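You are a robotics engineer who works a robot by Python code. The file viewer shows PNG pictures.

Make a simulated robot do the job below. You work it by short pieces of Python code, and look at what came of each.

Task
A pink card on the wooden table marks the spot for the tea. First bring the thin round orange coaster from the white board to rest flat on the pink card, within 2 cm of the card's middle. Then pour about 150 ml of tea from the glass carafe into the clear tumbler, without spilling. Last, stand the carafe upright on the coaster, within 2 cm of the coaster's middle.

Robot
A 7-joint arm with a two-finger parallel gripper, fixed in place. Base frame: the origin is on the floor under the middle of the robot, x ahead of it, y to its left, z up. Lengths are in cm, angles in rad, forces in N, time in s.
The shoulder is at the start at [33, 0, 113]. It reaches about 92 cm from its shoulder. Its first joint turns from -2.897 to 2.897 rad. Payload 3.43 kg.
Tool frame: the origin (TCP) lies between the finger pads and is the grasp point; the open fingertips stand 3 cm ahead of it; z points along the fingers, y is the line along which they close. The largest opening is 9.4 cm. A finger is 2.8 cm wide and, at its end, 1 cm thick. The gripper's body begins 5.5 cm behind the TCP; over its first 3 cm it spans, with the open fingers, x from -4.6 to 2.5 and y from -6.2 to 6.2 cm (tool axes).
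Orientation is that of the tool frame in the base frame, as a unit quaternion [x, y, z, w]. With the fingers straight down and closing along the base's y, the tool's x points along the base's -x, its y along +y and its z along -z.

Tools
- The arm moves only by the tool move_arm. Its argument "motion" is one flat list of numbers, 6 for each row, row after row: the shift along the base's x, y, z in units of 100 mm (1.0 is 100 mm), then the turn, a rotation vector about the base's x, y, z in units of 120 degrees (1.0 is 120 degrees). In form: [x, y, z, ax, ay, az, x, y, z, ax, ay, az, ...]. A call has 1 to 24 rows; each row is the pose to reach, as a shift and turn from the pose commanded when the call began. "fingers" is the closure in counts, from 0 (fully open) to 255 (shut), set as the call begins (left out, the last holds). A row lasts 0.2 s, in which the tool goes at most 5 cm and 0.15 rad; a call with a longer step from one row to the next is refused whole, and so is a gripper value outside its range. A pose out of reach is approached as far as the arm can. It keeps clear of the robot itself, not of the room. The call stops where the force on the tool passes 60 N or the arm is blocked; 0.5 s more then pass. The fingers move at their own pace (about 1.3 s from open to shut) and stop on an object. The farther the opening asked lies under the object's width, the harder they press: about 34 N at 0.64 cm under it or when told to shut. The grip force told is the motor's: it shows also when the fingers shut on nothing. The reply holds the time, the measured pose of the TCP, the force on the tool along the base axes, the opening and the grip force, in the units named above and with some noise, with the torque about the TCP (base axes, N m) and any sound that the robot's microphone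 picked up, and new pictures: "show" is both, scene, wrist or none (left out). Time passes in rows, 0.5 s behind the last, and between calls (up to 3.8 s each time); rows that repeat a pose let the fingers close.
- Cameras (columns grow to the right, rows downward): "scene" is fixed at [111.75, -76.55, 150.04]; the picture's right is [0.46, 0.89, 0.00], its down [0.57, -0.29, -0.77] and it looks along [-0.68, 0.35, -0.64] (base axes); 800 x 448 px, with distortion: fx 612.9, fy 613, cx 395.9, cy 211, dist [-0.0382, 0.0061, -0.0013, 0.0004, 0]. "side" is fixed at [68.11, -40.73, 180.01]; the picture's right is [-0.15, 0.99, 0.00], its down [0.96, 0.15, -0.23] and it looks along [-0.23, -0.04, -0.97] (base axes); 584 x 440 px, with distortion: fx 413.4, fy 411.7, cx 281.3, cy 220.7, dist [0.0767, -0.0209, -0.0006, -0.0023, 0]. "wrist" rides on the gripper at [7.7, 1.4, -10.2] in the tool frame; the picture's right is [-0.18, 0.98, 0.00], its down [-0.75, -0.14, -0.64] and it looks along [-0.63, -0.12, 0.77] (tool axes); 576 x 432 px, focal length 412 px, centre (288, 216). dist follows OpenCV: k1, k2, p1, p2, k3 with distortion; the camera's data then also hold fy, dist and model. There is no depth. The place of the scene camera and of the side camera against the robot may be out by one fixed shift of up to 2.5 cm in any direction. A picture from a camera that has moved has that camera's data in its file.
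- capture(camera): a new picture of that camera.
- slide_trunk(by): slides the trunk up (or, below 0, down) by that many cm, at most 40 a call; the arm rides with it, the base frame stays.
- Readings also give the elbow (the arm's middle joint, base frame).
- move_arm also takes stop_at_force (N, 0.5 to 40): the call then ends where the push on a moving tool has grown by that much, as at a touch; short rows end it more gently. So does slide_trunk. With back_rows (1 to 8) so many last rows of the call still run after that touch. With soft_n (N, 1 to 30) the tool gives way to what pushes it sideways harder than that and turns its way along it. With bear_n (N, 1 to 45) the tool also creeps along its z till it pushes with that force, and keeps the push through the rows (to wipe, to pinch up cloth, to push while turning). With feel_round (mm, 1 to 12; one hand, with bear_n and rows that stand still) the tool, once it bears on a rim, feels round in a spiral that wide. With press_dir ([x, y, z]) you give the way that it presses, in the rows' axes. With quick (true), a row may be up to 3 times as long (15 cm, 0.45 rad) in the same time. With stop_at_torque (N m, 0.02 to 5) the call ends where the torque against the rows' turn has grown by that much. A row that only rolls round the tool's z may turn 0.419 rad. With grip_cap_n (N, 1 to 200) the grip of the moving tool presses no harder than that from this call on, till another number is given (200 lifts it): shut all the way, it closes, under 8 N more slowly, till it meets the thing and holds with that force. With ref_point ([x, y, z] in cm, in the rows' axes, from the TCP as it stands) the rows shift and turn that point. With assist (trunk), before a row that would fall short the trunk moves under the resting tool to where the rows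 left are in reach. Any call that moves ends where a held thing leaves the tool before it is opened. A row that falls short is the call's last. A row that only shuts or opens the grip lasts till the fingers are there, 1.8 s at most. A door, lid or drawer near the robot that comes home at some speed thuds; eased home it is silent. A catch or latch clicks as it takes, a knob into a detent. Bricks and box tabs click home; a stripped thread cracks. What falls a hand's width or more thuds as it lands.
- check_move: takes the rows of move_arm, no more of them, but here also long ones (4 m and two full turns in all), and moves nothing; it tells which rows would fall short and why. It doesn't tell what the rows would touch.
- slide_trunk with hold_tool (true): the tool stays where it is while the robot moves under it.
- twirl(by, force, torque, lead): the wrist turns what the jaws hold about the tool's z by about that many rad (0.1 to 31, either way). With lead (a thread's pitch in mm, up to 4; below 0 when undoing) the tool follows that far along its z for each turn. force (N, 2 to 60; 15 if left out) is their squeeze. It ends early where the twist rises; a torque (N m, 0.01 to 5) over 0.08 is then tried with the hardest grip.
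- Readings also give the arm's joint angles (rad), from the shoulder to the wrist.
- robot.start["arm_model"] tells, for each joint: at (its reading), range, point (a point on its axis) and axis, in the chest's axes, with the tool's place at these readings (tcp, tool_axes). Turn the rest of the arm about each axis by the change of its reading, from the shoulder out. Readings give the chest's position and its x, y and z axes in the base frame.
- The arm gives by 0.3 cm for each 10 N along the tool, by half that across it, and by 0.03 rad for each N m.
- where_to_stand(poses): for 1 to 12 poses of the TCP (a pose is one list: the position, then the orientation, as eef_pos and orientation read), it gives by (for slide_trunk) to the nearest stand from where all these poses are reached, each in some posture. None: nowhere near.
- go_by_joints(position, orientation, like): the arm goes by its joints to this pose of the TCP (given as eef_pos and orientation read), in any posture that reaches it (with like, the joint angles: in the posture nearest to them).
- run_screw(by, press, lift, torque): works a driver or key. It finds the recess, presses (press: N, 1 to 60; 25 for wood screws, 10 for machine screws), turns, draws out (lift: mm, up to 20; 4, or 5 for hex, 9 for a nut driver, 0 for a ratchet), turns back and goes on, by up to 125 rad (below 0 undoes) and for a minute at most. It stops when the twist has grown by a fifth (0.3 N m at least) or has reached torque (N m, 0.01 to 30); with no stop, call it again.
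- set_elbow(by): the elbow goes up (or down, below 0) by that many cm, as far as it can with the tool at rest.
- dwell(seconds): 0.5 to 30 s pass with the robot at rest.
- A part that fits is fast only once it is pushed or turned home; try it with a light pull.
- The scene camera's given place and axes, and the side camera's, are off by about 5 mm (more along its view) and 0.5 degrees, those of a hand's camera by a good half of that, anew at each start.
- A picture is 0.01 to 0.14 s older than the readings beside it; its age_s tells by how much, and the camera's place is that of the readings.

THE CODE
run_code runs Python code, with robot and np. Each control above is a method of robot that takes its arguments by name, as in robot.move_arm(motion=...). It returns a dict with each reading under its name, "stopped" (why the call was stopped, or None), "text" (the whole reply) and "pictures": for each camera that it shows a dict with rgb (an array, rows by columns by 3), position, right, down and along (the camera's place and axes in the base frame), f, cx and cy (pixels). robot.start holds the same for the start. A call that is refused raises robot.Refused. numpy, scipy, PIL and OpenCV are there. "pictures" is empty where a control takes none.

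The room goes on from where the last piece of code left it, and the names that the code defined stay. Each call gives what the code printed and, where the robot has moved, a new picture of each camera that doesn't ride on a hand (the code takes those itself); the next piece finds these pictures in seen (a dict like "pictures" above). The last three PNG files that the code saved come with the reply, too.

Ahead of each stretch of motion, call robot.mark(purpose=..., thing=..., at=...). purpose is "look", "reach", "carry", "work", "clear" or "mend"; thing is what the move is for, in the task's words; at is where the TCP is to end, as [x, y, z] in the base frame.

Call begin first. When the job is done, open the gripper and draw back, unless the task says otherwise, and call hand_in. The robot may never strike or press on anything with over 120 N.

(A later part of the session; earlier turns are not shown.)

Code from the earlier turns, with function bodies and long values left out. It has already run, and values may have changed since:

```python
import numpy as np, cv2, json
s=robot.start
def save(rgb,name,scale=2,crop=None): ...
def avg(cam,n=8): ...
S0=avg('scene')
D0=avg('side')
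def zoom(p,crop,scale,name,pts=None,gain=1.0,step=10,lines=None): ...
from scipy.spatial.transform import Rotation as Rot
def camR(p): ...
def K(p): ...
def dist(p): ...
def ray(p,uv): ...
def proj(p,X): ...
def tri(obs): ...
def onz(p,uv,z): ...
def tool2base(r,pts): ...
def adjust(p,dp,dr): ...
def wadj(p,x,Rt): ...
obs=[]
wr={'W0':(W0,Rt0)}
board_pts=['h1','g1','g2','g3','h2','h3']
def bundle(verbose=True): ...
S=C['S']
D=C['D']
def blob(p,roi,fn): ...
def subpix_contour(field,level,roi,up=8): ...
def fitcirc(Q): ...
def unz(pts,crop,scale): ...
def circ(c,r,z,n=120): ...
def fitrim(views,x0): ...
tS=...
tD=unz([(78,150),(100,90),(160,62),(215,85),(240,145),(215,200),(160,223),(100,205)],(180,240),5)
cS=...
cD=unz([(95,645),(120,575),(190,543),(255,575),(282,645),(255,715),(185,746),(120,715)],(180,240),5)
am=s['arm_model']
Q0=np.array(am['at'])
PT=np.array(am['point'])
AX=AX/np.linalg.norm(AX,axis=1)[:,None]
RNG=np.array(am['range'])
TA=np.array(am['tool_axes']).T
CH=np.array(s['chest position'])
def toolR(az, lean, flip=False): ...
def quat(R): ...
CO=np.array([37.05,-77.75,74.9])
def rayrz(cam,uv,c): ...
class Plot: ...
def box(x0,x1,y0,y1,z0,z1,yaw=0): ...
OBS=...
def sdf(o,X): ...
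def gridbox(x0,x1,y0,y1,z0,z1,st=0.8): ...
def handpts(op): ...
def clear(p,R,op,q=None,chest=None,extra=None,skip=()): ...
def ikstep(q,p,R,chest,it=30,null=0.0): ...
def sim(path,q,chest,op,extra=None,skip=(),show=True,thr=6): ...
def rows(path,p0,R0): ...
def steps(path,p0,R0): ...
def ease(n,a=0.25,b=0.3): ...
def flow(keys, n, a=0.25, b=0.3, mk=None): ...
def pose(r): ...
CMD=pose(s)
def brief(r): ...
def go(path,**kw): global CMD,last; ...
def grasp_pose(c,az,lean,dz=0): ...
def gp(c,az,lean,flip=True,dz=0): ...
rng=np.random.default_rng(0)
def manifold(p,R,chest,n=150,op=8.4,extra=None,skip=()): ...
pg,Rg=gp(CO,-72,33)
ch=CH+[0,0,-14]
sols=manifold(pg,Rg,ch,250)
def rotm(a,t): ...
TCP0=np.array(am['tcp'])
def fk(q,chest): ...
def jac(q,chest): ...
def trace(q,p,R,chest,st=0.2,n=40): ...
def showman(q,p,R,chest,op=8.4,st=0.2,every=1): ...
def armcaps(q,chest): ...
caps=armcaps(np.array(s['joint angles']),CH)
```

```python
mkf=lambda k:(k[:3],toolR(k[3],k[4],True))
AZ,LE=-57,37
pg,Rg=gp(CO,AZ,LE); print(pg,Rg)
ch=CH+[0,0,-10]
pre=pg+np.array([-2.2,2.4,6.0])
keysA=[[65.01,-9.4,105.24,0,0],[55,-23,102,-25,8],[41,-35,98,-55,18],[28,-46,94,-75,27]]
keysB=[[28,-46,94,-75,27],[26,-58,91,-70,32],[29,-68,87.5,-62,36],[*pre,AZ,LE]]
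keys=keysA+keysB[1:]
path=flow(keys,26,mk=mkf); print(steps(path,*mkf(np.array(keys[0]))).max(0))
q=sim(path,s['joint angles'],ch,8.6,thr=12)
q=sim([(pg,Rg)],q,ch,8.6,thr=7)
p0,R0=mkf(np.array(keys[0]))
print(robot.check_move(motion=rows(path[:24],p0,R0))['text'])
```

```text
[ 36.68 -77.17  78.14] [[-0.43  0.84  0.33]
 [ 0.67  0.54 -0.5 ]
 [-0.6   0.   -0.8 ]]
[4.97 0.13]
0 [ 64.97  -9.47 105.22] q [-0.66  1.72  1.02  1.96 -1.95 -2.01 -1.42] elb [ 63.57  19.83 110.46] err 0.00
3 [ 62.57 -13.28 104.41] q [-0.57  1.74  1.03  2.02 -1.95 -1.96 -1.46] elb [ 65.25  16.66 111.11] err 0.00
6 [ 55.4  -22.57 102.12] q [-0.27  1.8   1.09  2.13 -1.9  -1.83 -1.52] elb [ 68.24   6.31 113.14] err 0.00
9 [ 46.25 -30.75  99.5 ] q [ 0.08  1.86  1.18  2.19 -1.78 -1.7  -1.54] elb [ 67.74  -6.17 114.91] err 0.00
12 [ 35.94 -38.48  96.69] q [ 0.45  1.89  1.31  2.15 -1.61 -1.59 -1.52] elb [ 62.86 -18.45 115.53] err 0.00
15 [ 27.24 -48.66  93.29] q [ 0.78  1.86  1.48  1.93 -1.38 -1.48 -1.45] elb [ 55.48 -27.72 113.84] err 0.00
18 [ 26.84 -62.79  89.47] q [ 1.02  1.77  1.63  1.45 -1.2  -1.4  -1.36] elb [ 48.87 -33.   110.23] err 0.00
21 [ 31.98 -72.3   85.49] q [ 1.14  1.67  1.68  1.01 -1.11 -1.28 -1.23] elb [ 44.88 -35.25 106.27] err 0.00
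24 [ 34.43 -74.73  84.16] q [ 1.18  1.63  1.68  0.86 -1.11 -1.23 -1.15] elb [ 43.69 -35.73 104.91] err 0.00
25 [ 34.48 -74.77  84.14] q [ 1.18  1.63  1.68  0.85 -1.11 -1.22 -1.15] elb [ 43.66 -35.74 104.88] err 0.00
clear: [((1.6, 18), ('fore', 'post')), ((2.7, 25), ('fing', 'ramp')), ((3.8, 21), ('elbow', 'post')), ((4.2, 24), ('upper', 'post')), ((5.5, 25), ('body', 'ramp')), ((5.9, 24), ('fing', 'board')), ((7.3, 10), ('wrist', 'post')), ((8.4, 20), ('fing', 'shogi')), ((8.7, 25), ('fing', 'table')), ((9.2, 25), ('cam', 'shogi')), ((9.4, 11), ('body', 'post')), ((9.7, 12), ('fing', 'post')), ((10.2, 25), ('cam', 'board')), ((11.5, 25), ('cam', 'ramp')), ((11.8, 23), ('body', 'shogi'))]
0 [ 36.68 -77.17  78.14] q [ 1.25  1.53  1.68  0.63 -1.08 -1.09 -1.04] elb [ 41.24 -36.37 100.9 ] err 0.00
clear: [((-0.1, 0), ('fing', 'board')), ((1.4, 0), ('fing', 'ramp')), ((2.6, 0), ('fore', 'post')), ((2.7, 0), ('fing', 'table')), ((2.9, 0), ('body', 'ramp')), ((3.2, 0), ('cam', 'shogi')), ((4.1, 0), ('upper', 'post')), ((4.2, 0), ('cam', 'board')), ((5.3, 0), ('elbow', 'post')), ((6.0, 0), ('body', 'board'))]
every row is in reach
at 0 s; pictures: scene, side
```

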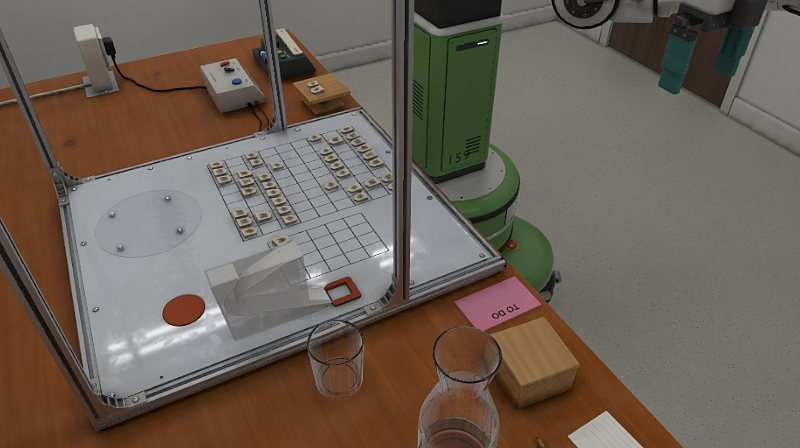

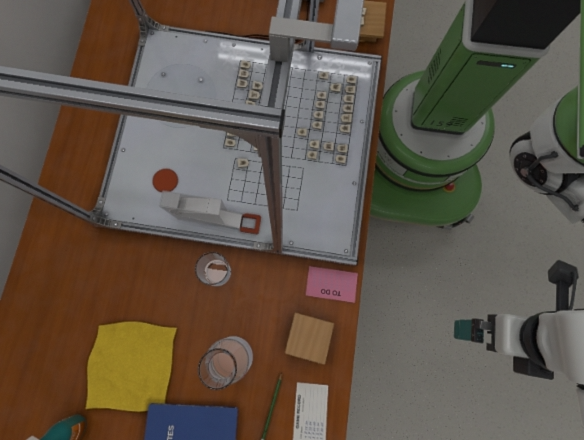

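```python
keysA=[[65.01,-9.4,105.24,0,0],[55,-23,102,-22,8],[40,-36,98,-45,18],[24,-46,94,-60,27]]
keysB=[[24,-46,94,-60,27],[22.5,-57,91,-60,32],[27,-68,87.5,-58,36],[*pre,AZ,LE]]
pathA=flow(keysA,17,a=0.3,b=0.25,mk=mkf); print(steps(pathA,p0,R0).max(0))
q=sim(pathA,s['joint angles'],ch,8.6,thr=12,show=False)
pathB=flow(keysB,13,mk=mkf); print(steps(pathB,*pathA[-1]).max(0))
q=sim(pathB,q,ch,8.6,thr=8,show=False)
assert steps(pathA,p0,R0)[:,0].max()<5
robot.mark(purpose='reach',thing='orange coaster',at=[float(v) for v in pg])
r=robot.slide_trunk(by=-10); brief(r); last=r
CMD=(CMD[0]+np.array([0,0,-10]),CMD[1])
print(robot.check_move(motion=rows(pathA,*CMD))['text'])
r=go(pathA,fingers=20,show='wrist'); brief(r)
save(r['pictures']['wrist']['rgb'],'a.png',2)
print('sim q',sim(pathA,s['joint angles'],ch,8.6,thr=0,show=False))
```

```text
[4.76 0.11]
clear: [((5.6, 14), ('fore', 'post')), ((6.6, 9), ('wrist', 'post')), ((7.8, 16), ('elbow', 'post')), ((8.6, 9), ('body', 'post')), ((8.9, 8), ('fing', 'post')), ((11.2, 16), ('upper', 'post'))]
[3.69 0.03]
clear: [((2.2, 12), ('fore', 'post')), ((2.7, 12), ('fing', 'ramp')), ((4.0, 10), ('elbow', 'post')), ((4.3, 12), ('upper', 'post')), ((5.5, 12), ('body', 'ramp')), ((5.9, 12), ('fing', 'board'))]
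{'stopped': None, 'time_s': 1.9, 'eef_pos': [64.84, -9.4, 105.33], 'orientation': [0.001, 1.0, 0.0, 0.0], 'contact_force': [-0.2, -0.3, 0.4], 'wrist_torque': [-0.03, -0.02, 0.0], 'opening': 9.39, 'finger_force': 0.0, 'joint angles': [-0.665, 1.721, 1.014, 1.963, -1.953, -2.011, -1.426], 'elbow': [63.56, 19.81, 110.77], 'trunk travel left (down, up)': [-22.5, 38.5], 'chest position': [33.07, -0.2, 103.1]}
every row is in reach
{'stopped': None, 'time_s': 5.8, 'eef_pos': [23.84, -46.02, 94.07], 'orientation': [0.487, 0.841, -0.117, 0.203], 'contact_force': [0.4, -0.1, 0.0], 'wrist_torque': [0.0, 0.01, 0.02], 'opening': 8.69, 'finger_force': 0.1, 'joint angles': [0.923, 1.894, 1.485, 1.904, -1.442, -1.646, -1.777], 'elbow': [51.31, -30.41, 115.19], "joints allow a turn about the tool's z of": [4.712, -1.222], 'trunk travel left (down, up)': [-22.5, 38.5], 'chest position': [33.05, 0.09, 102.85]}
clear: []
sim q [ 0.91  1.96  1.54  1.91 -1.49 -1.57 -1.79]
at 6 s; pictures: scene, side, a.png
```

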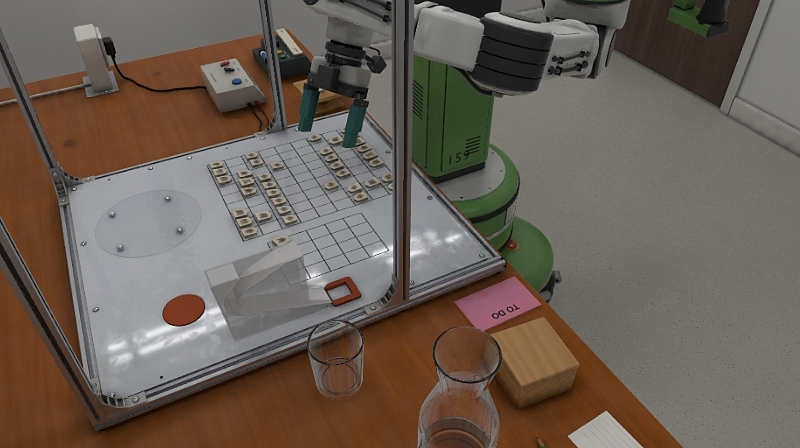

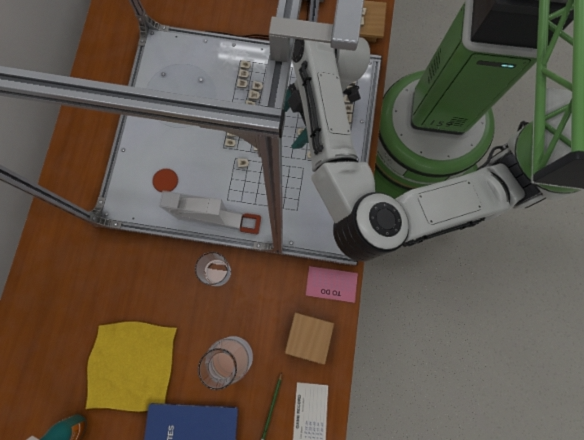

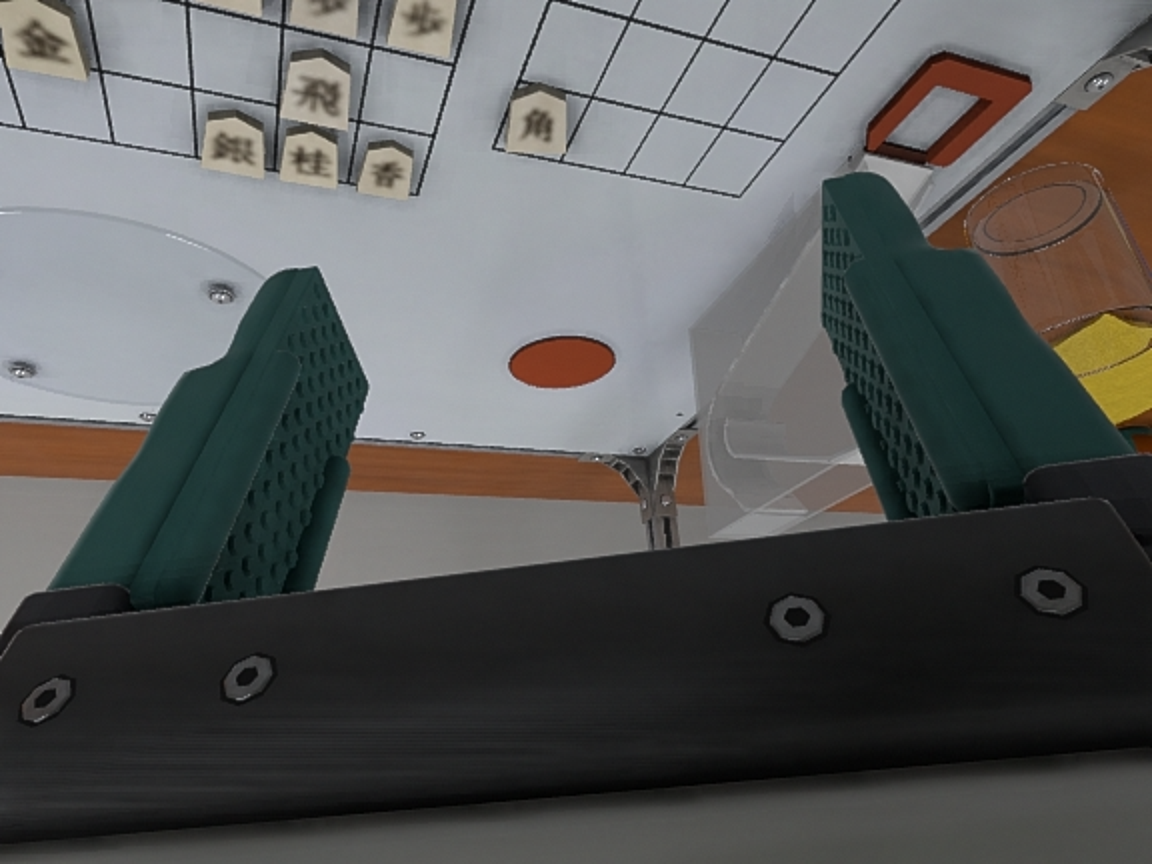

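```python
W1=avg('wrist',6); r1=last; S1=avg('scene',4); D1=avg('side',4)
qn=np.array(last['joint angles']); chn=np.array(last['chest position'])
print(fk(qn,chn)[0],last['eef_pos'])
caps=armcaps(qn,chn)
def outline(cam,X,r):
    a,b=X[0],X[-1]; v=(a+b)/2-cam['position']; n=np.cross(b-a,v); n/=np.linalg.norm(n)
    return [proj(cam,X+n*r),proj(cam,X-n*r),proj(cam,X)]
zoom(D1,(260,0,560,290),4,'a.png',gain=1.3,step=20,lines=sum([outline(D,*v) for v in caps.values()],[]))
zoom(W1,(0,0,300,230),4.5,'b.png',gain=1.3,step=20)
zoom(W1,(276,0,576,260),4.5,'c.png',gain=1.3,step=20)
```

```text
[ 23.91 -45.95  94.17] [23.84, -46.02, 94.07]
at 6 s; pictures: a.png, b.png, c.png
```

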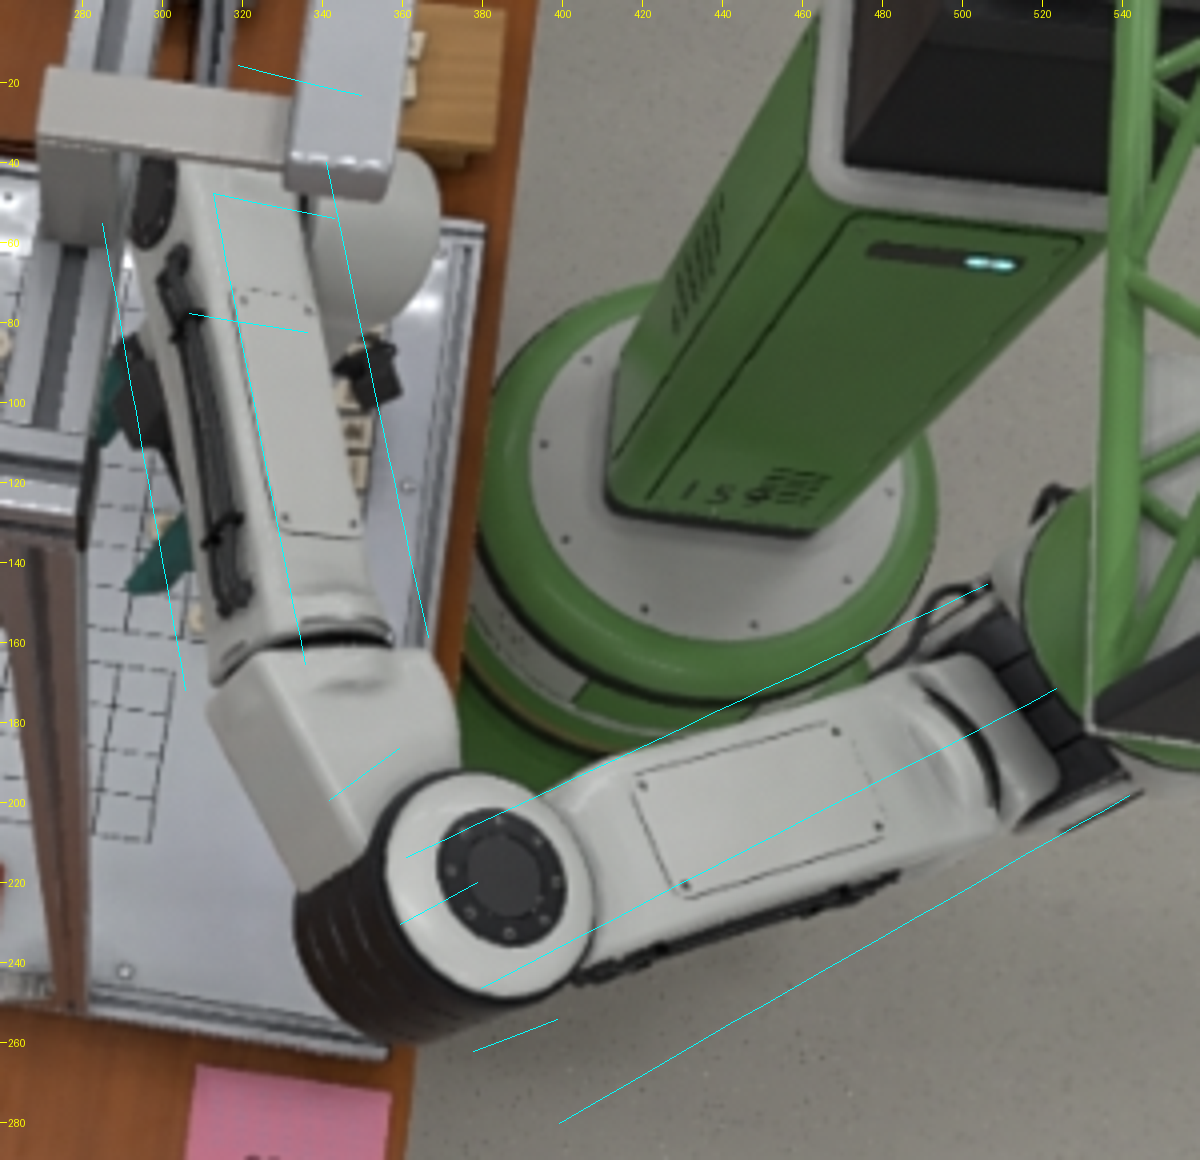

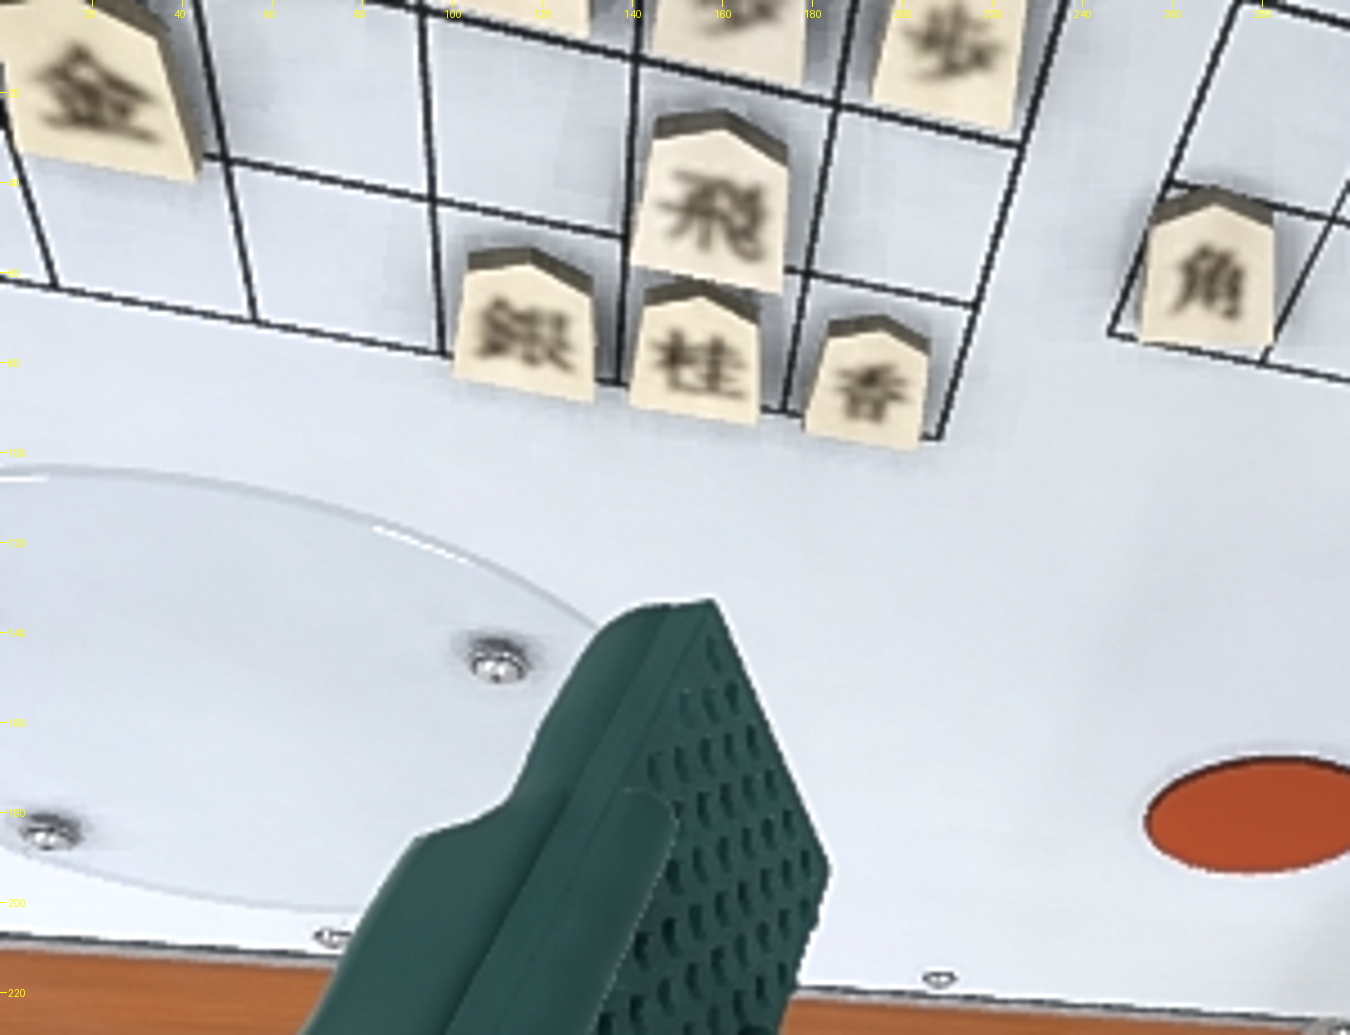

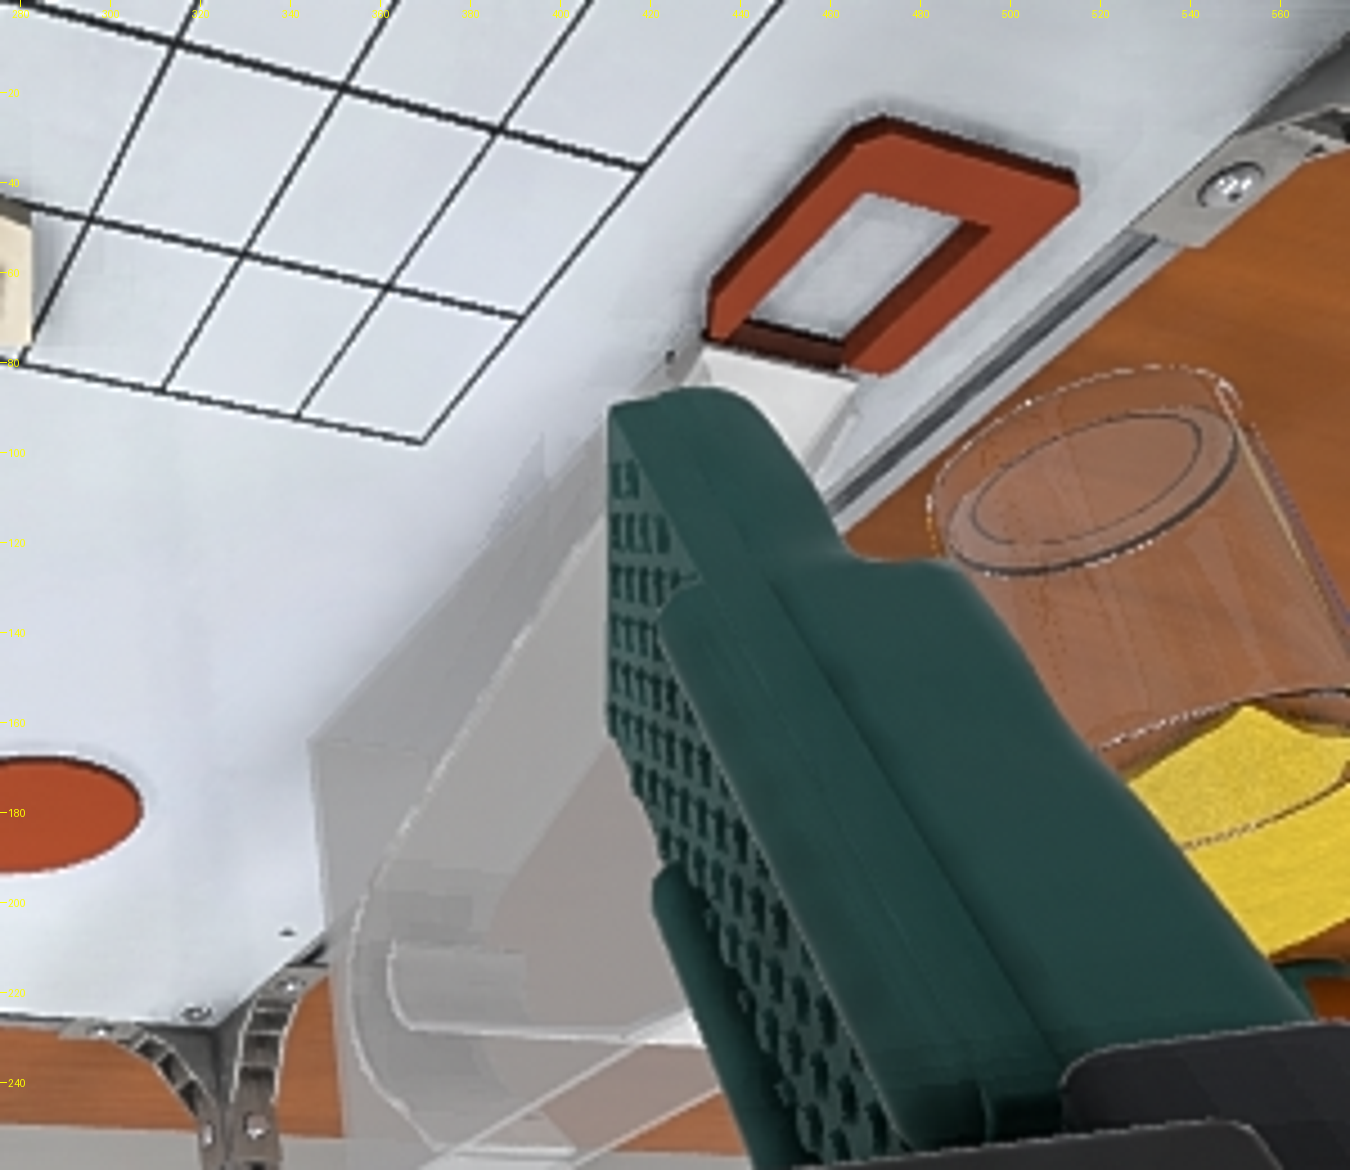

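```python
wr['W1']=(W1,pose(r1)[1])
obs+=[('g3','W1',(208.4,96.8)),('g4','W1',(246.4,73.3)),('g4','S',(266.3,242.0)),('g4','D',(234.6,157.7)),
('g5','W1',(369.5,97.7)),('g5','S',(289.2,284.7)),('g5','D',(226.8,200)),('s4','W1',(549.1,40.8)),('h1','W1',(339.5,206.8)),
('s2','W1',(319.1,224.6)),('s3','W1',(339.9,218.4)),('s1','W1',(207.9,216.8)),('s13','W1',(109.9,146.4)),('s13','S',(179,229.7)),('s14','W1',(10.6,184.2)),('s14','S',(119.9,246.7))]
board_pts+=['g4','g5']
xb,C,XP=bundle(); S=C['S'];D=C['D']
ZT,ZB=xb[21],xb[22]
def coaster(cam,p0,roi,zs,sel=None):
    g=p0['rgb'][...,1]; sub=g[roi[1]:roi[3],roi[0]:roi[2]]
    lev=(np.percentile(sub,10)+np.percentile(sub,75))/2
    c=subpix_contour(-g,-lev,roi)
    if sel: c=c[sel(c)]
    for z in zs:
        Q=np.array([onz(cam,uv,z) for uv in c[::4]]); print(round(z,2),fitcirc(Q))
    return c
coaster(S,S0,(155,285,212,332),[ZB+0.15]);coaster(D,D0,(145,160,185,196),[ZB+0.15],lambda c:c[:,1]<188);coaster(C['W1'],W1,(245,160,315,200),[ZB+0.15]);
print('tumbler rim',fitrim([(S,tS),(D,tD)],[57,-60,82,3.7]));print('carafe rim',fitrim([(S,cS),(D,cD)],[77,-57,92,3.7]))
```

```text
cost 153.0480944534437 n 91
shift [-0.36 -1.05  0.1 ] S [-0.2  -0.1  -0.13] [-0.16  0.24 -0.02] D [0.18 0.03 0.14] [-0.15  0.14  0.05] W [-0.24  0.01 -0.04] [-0.09 -0.05 -0.12]
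table 72.09553156870186 board 75.13072765252306 sd [0.17 0.16]
blkA [ 66.77 -29.6   78.15] [0.11 0.13 0.17] [('S', array([0.5, 0.1])), ('D', array([-0.2,  0.1])), ('W0', array([-0.6, -0.6]))]
blkB [ 76.24 -30.62  78.23] [0.12 0.13 0.17] [('S', array([ 0. , -0.1])), ('D', array([-0.3, -0.1])), ('W0', array([0.4, 0.1]))]
blkC [ 75.29 -40.05  78.13] [0.13 0.15 0.18] [('S', array([-0.5, -0.1])), ('D', array([0.2, 0.1])), ('W0', array([0.5, 0.4]))]
blkD [ 65.73 -39.09  77.93] [0.13 0.17 0.3 ] [('D', array([0. , 0.4])), ('W0', array([-0.2, -0.3]))]
card1 [ 53.19 -36.95  72.1 ] [0.14 0.15 0.18] [('S', array([-0.1,  0.2])), ('D', array([ 0.2, -0.1]))]
card2 [ 53.06 -24.27  72.1 ] [0.13 0.14 0.18] [('S', array([0.1, 0.2])), ('D', array([ 0. , -0.2]))]
card3 [ 60.66 -24.23  72.1 ] [0.13 0.14 0.18] [('S', array([0.2, 0.3])), ('D', array([-0. , -0.6]))]
g1 [ 39.55 -42.36  75.12] [0.14 0.16 0.17] [('S', array([ 0.1, -0.2])), ('D', array([-0.3,  0.1]))]
g2 [ 27.7  -42.3   75.12] [0.18 0.18 0.17] [('S', array([-0.3, -0.5])), ('D', array([0.1, 0.7]))]
g3 [ 25.24 -64.69  75.13] [0.14 0.22 0.17] [('S', array([0.1, 0.1])), ('D', array([-0.1, -0.1])), ('W1', array([ 0. , -0.1]))]
g4 [ 27.67 -61.05  75.14] [0.13 0.2  0.17] [('W1', array([-0.6,  0.3])), ('S', array([0.4, 0.4])), ('D', array([0. , 0.1]))]
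g5 [ 39.59 -61.03  75.14] [0.14 0.19 0.16] [('W1', array([ 0.1, -0.2])), ('S', array([0.1, 0.3])), ('D', array([-0.2, -0.5]))]
h1 [ 48.28 -84.05  75.12] [0.18 0.25 0.17] [('S', array([ 0.1, -0.2])), ('D', array([-0.2,  0.2])), ('W1', array([-0.1,  0.3]))]
h2 [ -6.28 -84.13  75.13] [0.27 0.32 0.17] [('S', array([0.1, 0.2])), ('D', array([-0.1, -0.2]))]
h3 [ -6.27 -59.28  75.13] [0.26 0.26 0.17] [('S', array([-0., -0.])), ('D', array([0., 0.]))]
pap1 [ 81.89 -36.08  72.08] [0.14 0.15 0.18] [('S', array([-0.2, -0.2])), ('D', array([-0. ,  0.2])), ('W0', array([0.1, 0.4]))]
pap2 [ 81.33 -28.51  72.09] [0.13 0.14 0.18] [('S', array([ 0.1, -0.1])), ('D', array([-0.1,  0.2])), ('W0', array([-0.3, -0.2]))]
pen [ 80.11 -40.04  72.34] [0.14 0.16 0.21] [('S', array([-0.1,  0.2])), ('D', array([ 0.6, -0.3])), ('W0', array([-0.3,  0.5]))]
s1 [ 30.07 -91.02  75.07] [0.2  0.29 0.21] [('S', array([0.1, 0.3])), ('D', array([ 0.3, -0. ])), ('W1', array([-0.3,  0.6]))]
s10 [ -6.49 -67.48  75.05] [0.38 0.28 0.34] [('S', array([0.1, 0. ])), ('D', array([-0.1, -0. ]))]
s11 [ 48.26 -28.39  74.93] [0.17 0.16 0.27] [('S', array([0.1, 0. ])), ('D', array([-0.1, -0.1]))]
s12 [ 29.74 -28.38  74.94] [0.23 0.18 0.3 ] [('S', array([0., 0.])), ('D', array([-0., -0.]))]
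s13 [ 17.06 -74.49  75.33] [0.17 0.27 0.2 ] [('W1', array([-0.4,  0.6])), ('S', array([0.3, 0.4]))]
s14 [  6.89 -83.82  75.42] [0.23 0.32 0.39] [('W1', array([ 1.2, -2.8])), ('S', array([ -0.7, -33.1]))]
s2 [ 48.17 -90.95  75.07] [0.2  0.27 0.21] [('S', array([-0.,  0.])), ('D', array([ 0. , -0.1])), ('W1', array([ 0.2, -0.1]))]
s3 [ 50.43 -88.07  75.11] [0.2  0.26 0.2 ] [('S', array([0.1, 0.1])), ('D', array([ 0. , -0.1])), ('W1', array([-0.1,  0.2]))]
s4 [ 50.5  -50.82  75.21] [0.13 0.15 0.16] [('S', array([-0.3, -0.1])), ('D', array([-0.4,  0. ])), ('W1', array([ 0.4, -0.3]))]
s5 [ 48.45 -42.52  75.13] [0.17 0.16 0.26] [('S', array([-0.1, -0. ])), ('D', array([0.1, 0.1]))]
s6 [  6.16 -74.58  75.41] [0.33 0.28 0.31] [('S', array([-0., -0.])), ('D', array([0., 0.]))]
s7 [  6.22 -85.17  75.38] [0.34 0.31 0.32] [('S', array([-0.1, -0. ])), ('D', array([0.1, 0.1]))]
s8 [ -6.04 -91.03  75.29] [0.39 0.35 0.34] [('S', array([-0.1, -0. ])), ('D', array([0.1, 0.1]))]
s9 [ -6.33 -75.66  75.15] [0.38 0.3  0.34] [('S', array([0.1, 0. ])), ('D', array([-0.1, -0.1]))]
S [-0.6  -0.07]
S [-0.14  0.02]
S [0.   0.29]
S [-0.39 -1.04]
D [0.48 0.14]
D [-0.01  0.44]
W0 [ 2.68 -0.55]
W0 [3.94 1.87]
W0 [-2.11  0.58]
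W0 [-1.7   0.63]
75.28 (array([ 36.93, -78.15]), np.float64(3.416492149399401), np.float64(0.028241625122824753))
75.28 (array([ 36.89, -78.09]), np.float64(3.386267908102664), np.float64(0.022525975008276116))
75.28 (array([ 36.81, -77.95]), np.float64(3.4148482540063227), np.float64(0.037286572521026295))
tumbler rim (array([ 58.64, -60.4 ,  81.16,   3.87]), np.float64(0.05227236599015616))
carafe rim (array([ 78.55, -52.54,  96.85,   3.58]), np.float64(0.06111020944689307))
at 6 s; pictures: none, as the robot has not moved
```

```python
obs=[o for o in obs if o[0]!='s14']+[('s7','W1',(10.6,184.2))]
xb,C,XP=bundle(False); S=C['S'];D=C['D']; ZT,ZB=xb[21],xb[22]; print(ZT,ZB)
coaster(S,S0,(155,285,212,332),[ZB+0.15]);coaster(C['W1'],W1,(245,160,315,200),[ZB+0.15]);
CO=np.array([36.87,-78.05,ZB])
OBS['board']=box(-9.2,51.5,-94.3,-25.1,ZT,ZB); OBS['table']=box(-60,110,-111,-22.8,68,ZT); OBS['post']=box(49.1,51.5,-46.9,-44.5,ZT,146); OBS['ramp']=box(43.0,47.0,-74,-59.8,ZB,88)
pg,Rg=gp(CO,AZ,LE); pre=pg+np.array([-1.1,1.7,4.0])
keysB=[[24,-46,94,-60,27],[22.5,-57,91,-60,32],[27.5,-69,86.5,-58,36],[*pre,AZ,LE]]
pathB=flow(keysB,15,a=0.25,b=0.4,mk=mkf); print(steps(pathB,*CMD).max(0))
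q=sim(pathB+[(pg,Rg)],last['joint angles'],np.array(last['chest position']),8.7,thr=6,show=False); print(q)
t=robot.check_move(motion=rows(pathB+[(pg,Rg)],*CMD))['text']; print(t)
assert 'every row' in t
r=go(pathB,show='wrist'); brief(r)
W2=avg('wrist',6); r2=r
save(W2['rgb'],'a.png',2)
```

```text
71.9955443888097 74.94548198595974
75.1 (array([ 37.02, -78.44]), np.float64(3.42210238082276), np.float64(0.026008138486073043))
75.1 (array([ 36.92, -78.37]), np.float64(3.44777075071487), np.float64(0.0358041404400868))
[3.64 0.03]
clear: [((0.0, 15), ('fing', 'board')), ((1.3, 15), ('fing', 'ramp')), ((1.9, 14), ('fore', 'post')), ((2.9, 15), ('body', 'ramp')), ((2.9, 15), ('fing', 'table')), ((3.3, 15), ('cam', 'shogi')), ((4.1, 7), ('elbow', 'post')), ((4.3, 12), ('upper', 'post')), ((4.3, 15), ('cam', 'board'))]
[ 1.27  1.53  1.69  0.58 -1.11 -1.08 -1.02]
every row is in reach
{'stopped': None, 'time_s': 9.1, 'eef_pos': [35.18, -75.65, 82.31], 'orientation': [0.45, 0.835, -0.152, 0.278], 'contact_force': [0.7, 0.9, 0.2], 'wrist_torque': [-0.02, 0.03, 0.0], 'opening': 8.69, 'finger_force': 0.0, 'joint angles': [1.203, 1.59, 1.682, 0.773, -1.096, -1.173, -1.117], 'elbow': [42.74, -35.87, 103.94], "joints allow a turn about the tool's z of": [4.014, -1.92], 'trunk travel left (down, up)': [-22.5, 38.5], 'chest position': [33.0, 0.01, 103.57]}
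at 9 s; pictures: scene, side, a.png
```

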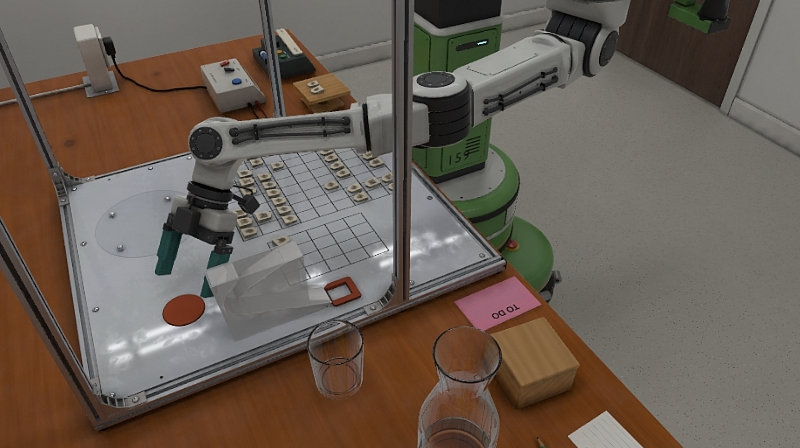

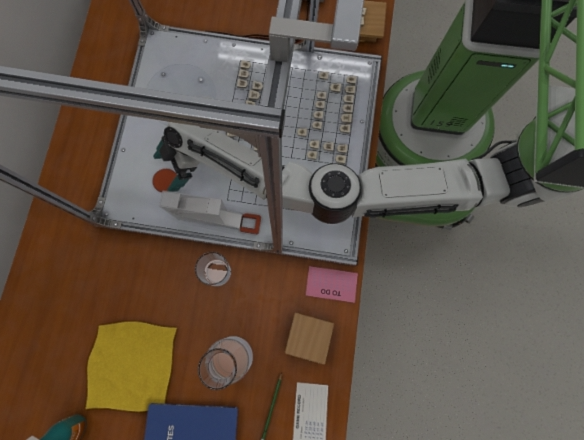

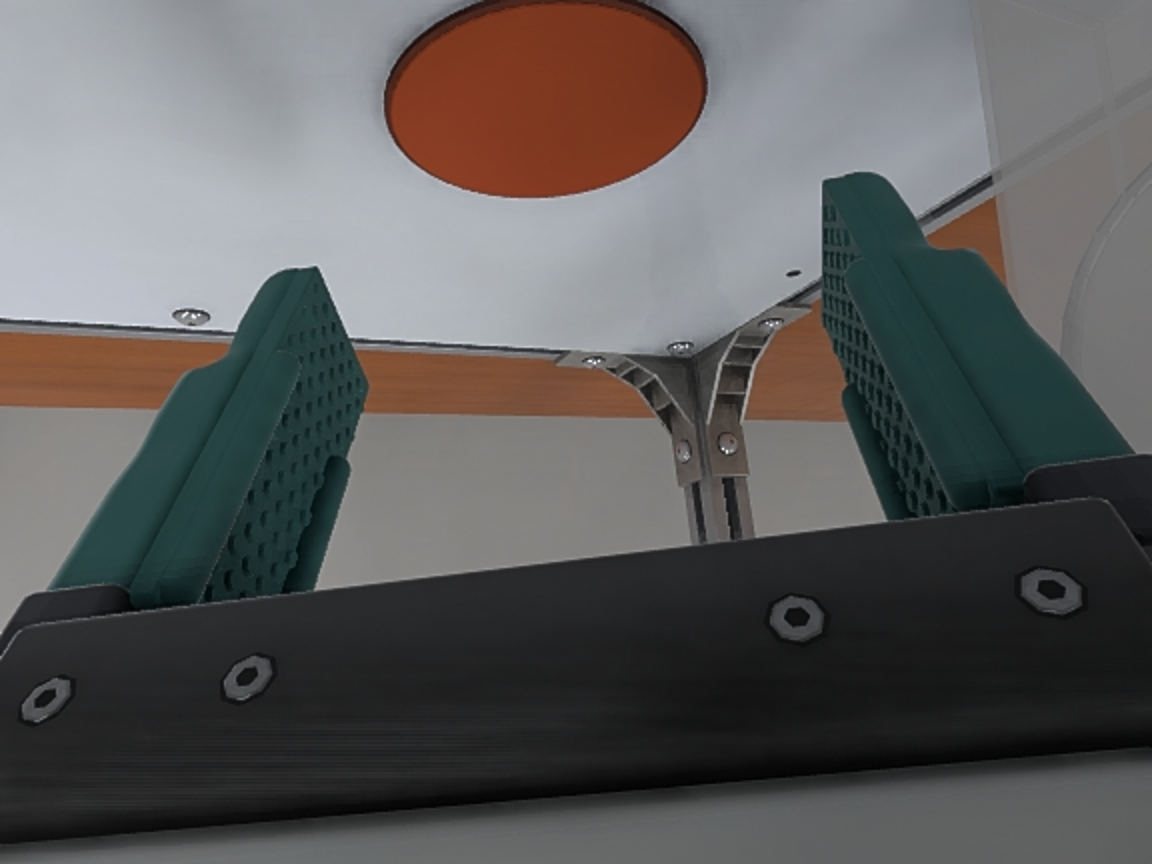

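```python
print('cmd',CMD[0],'meas',pose(r2)[0],np.degrees(Rot.from_matrix(pose(r2)[1]@CMD[1].T).as_rotvec()))
print('cam in tool',pose(r2)[1].T@(W2['position']-pose(r2)[0]),pose(r1)[1].T@(W1['position']-pose(r1)[0]))
S2=avg('scene',4); D2=avg('side',4)
wr['W2']=(W2,pose(r2)[1])
obs+=[('s1','W2',(95.0,157.6)),('h1','W2',(396.4,136.0)),('s2','W2',(339.7,173.8)),('s3','W2',(385.3,161.5))]
xb,C,XP=bundle(False); S=C['S'];D=C['D']; ZT,ZB=xb[21],xb[22]; print(ZT,ZB,xb[15:18],np.degrees(xb[18:21]))
for k in('s1','h1','s2','s3'): print(k,XP[k],[(c,np.round(proj(C[c],XP[k])[0]-uv,1)) for kk,c,uv in obs if kk==k])
coaster(S,S0,(155,285,212,332),[ZB+0.15]);coaster(C['W1'],W1,(245,160,315,200),[ZB+0.15]);
c=coaster(C['W2'],W2,(170,0,380,115),[ZB,ZB+0.15,ZB+0.3,ZB+0.45],lambda c:c[:,1]>55)
zoom(W2,(180,0,380,110),6.5,'a.png',gain=1.8)
zoom(S2,(140,200,270,335),8,'b.png',gain=1.4,pts=proj(S,tool2base(r2,[[x,y,3] for x in(-1.4,1.4) for y in(-5.35,-4.35,4.35,5.35)])))
```

```text
cmd [ 35.4  -75.77  82.18] meas [ 35.18 -75.65  82.31] [-0.06  0.21  0.29]
cam in tool [  7.71   1.55 -10.1 ] [  7.6    1.46 -10.18]
72.05059107295857 75.04658196999581 [-0.22  0.08 -0.04] [ 0.19 -0.11 -0.23]
s1 [ 30.04 -91.36  75.09] [('S', array([-0.1,  0. ])), ('D', array([ 0.2, -0.2])), ('W1', array([0.1, 0.1])), ('W2', array([ 0.1, -0.1]))]
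h1 [ 48.28 -84.38  75.05] [('S', array([0.2, 0. ])), ('D', array([-0. ,  0.2])), ('W1', array([-0.2, -0.1])), ('W2', array([-0.2,  0.2]))]
s2 [ 48.17 -91.34  75.13] [('S', array([-0.4, -0.2])), ('D', array([-0.1, -0.3])), ('W1', array([0.2, 0.2])), ('W2', array([ 0.6, -0.7]))]
s3 [ 50.46 -88.41  75.12] [('S', array([0.1, 0.1])), ('D', array([ 0. , -0.1])), ('W1', array([0.1, 0.3])), ('W2', array([-0.2,  0. ]))]
75.2 (array([ 36.89, -78.46]), np.float64(3.4227856001117845), np.float64(0.025783751619443847))
75.2 (array([ 36.83, -78.42]), np.float64(3.4551258452543276), np.float64(0.03870300632084954))
75.05 (array([ 36.94, -78.71]), np.float64(3.442747525283077), np.float64(0.009294675770207015))
75.2 (array([ 36.84, -78.52]), np.float64(3.395137022150712), np.float64(0.009166137680605802))
75.35 (array([ 36.75, -78.33]), np.float64(3.3475265190173307), np.float64(0.009037599591007249))
75.5 (array([ 36.65, -78.13]), np.float64(3.299916015884267), np.float64(0.008909061501406862))
at 9 s; pictures: a.png, b.png
```

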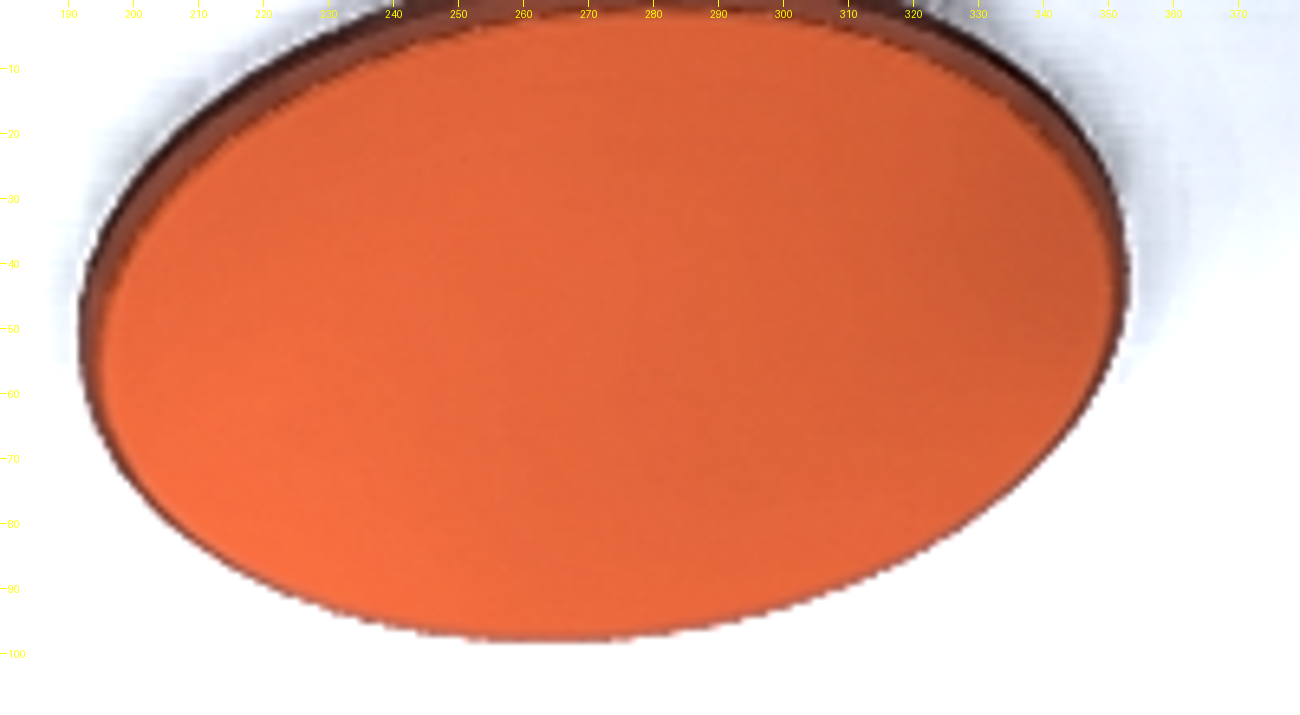

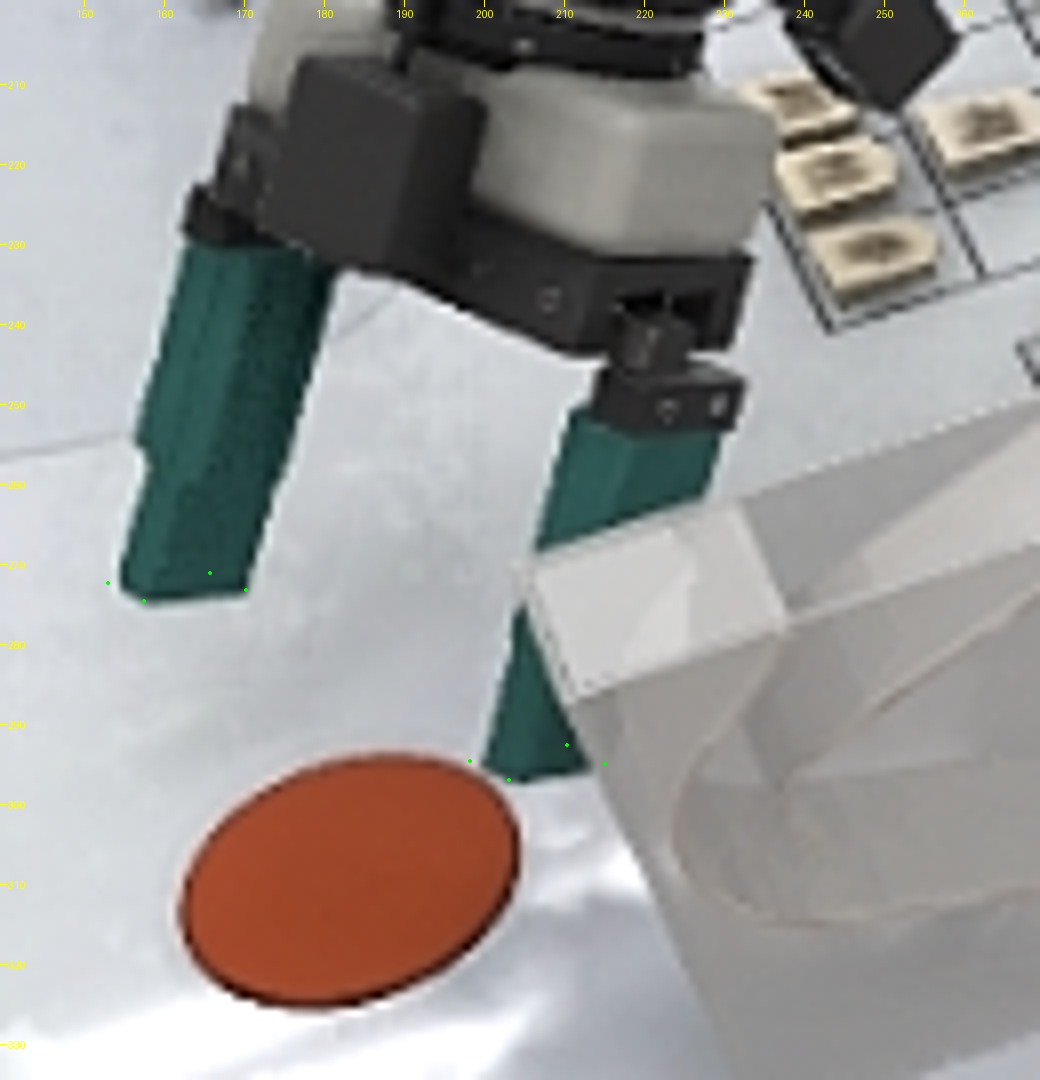

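```python
CO=np.array([36.87,-78.48,75.03]); OBS['board']=box(-9.2,51.5,-94.3,-25.1,ZT,75.03)
off=np.array([-0.15,0.08,0.1])   # measured minus commanded
pg,Rg=gp(CO,AZ,LE); pc=pg-off
p1=CMD[0]
path=[(p1+(pc+[0,0,1.0]-p1)*np.array([u,u,w]),Rg) for u,w in[(0.15,0.1),(0.45,0.32),(0.75,0.6),(0.95,0.85),(1,1)]]
path+=[(pc+[0,0,z],Rg) for z in(0.7,0.5,0.38,0.28,0.19,0.1,0.02,-0.06,-0.14,-0.22,-0.3,-0.38,-0.46)]
q=sim(path[:12],last['joint angles'],np.array(last['chest position']),8.3,thr=5,show=False); print(q)
t=robot.check_move(motion=rows(path,*CMD))['text']; print(t); assert 'every row' in t
robot.mark(purpose='reach',thing='orange coaster',at=[float(v) for v in pg])
r=go(path,fingers=30,stop_at_force=2.5,show='wrist'); brief(r)
print('corner',tool2base(r,[[1.4,-4.15,3],[1.4,4.15,3]]))
W3=avg('wrist',4); save(W3['rgb'],'a.png',2)
```

```text
clear: [((-0.1, 11), ('fing', 'board')), ((1.6, 1), ('fing', 'ramp')), ((2.0, 0), ('fore', 'post')), ((2.7, 4), ('body', 'ramp')), ((3.0, 11), ('fing', 'table')), ((3.3, 11), ('cam', 'shogi')), ((4.2, 0), ('upper', 'post')), ((4.3, 11), ('cam', 'board')), ((4.6, 0), ('elbow', 'post'))]
[ 1.29  1.51  1.66  0.52 -1.09 -1.06 -0.99]
every row is in reach
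{'stopped': "stopped in row 15: the force on the tool changed by as much as was asked; the commanded pose now lies on the row's line, as far along as the tool got", 'time_s': 13.2, 'eef_pos': [36.37, -78.03, 78.22], 'orientation': [0.451, 0.834, -0.153, 0.278], 'contact_force': [-1.6, 0.5, 1.1], 'wrist_torque': [0.01, -0.07, -0.03], 'opening': 8.27, 'finger_force': 0.1, 'joint angles': [1.293, 1.504, 1.641, 0.524, -1.073, -1.07, -0.988], 'elbow': [39.7, -36.5, 100.96], "joints allow a turn about the tool's z of": [4.014, -2.094], 'trunk travel left (down, up)': [-23.1, 37.9], 'chest position': [33.0, 0.02, 103.57], 'stopped in row 15': "the force on the tool changed by as much as was asked; the commanded pose now lies on the row's line, as far along as the tool got"}
corner [[ 33.26 -80.88  75.  ]
 [ 40.21 -76.35  74.96]]
at 13 s; pictures: scene, side, a.png
```

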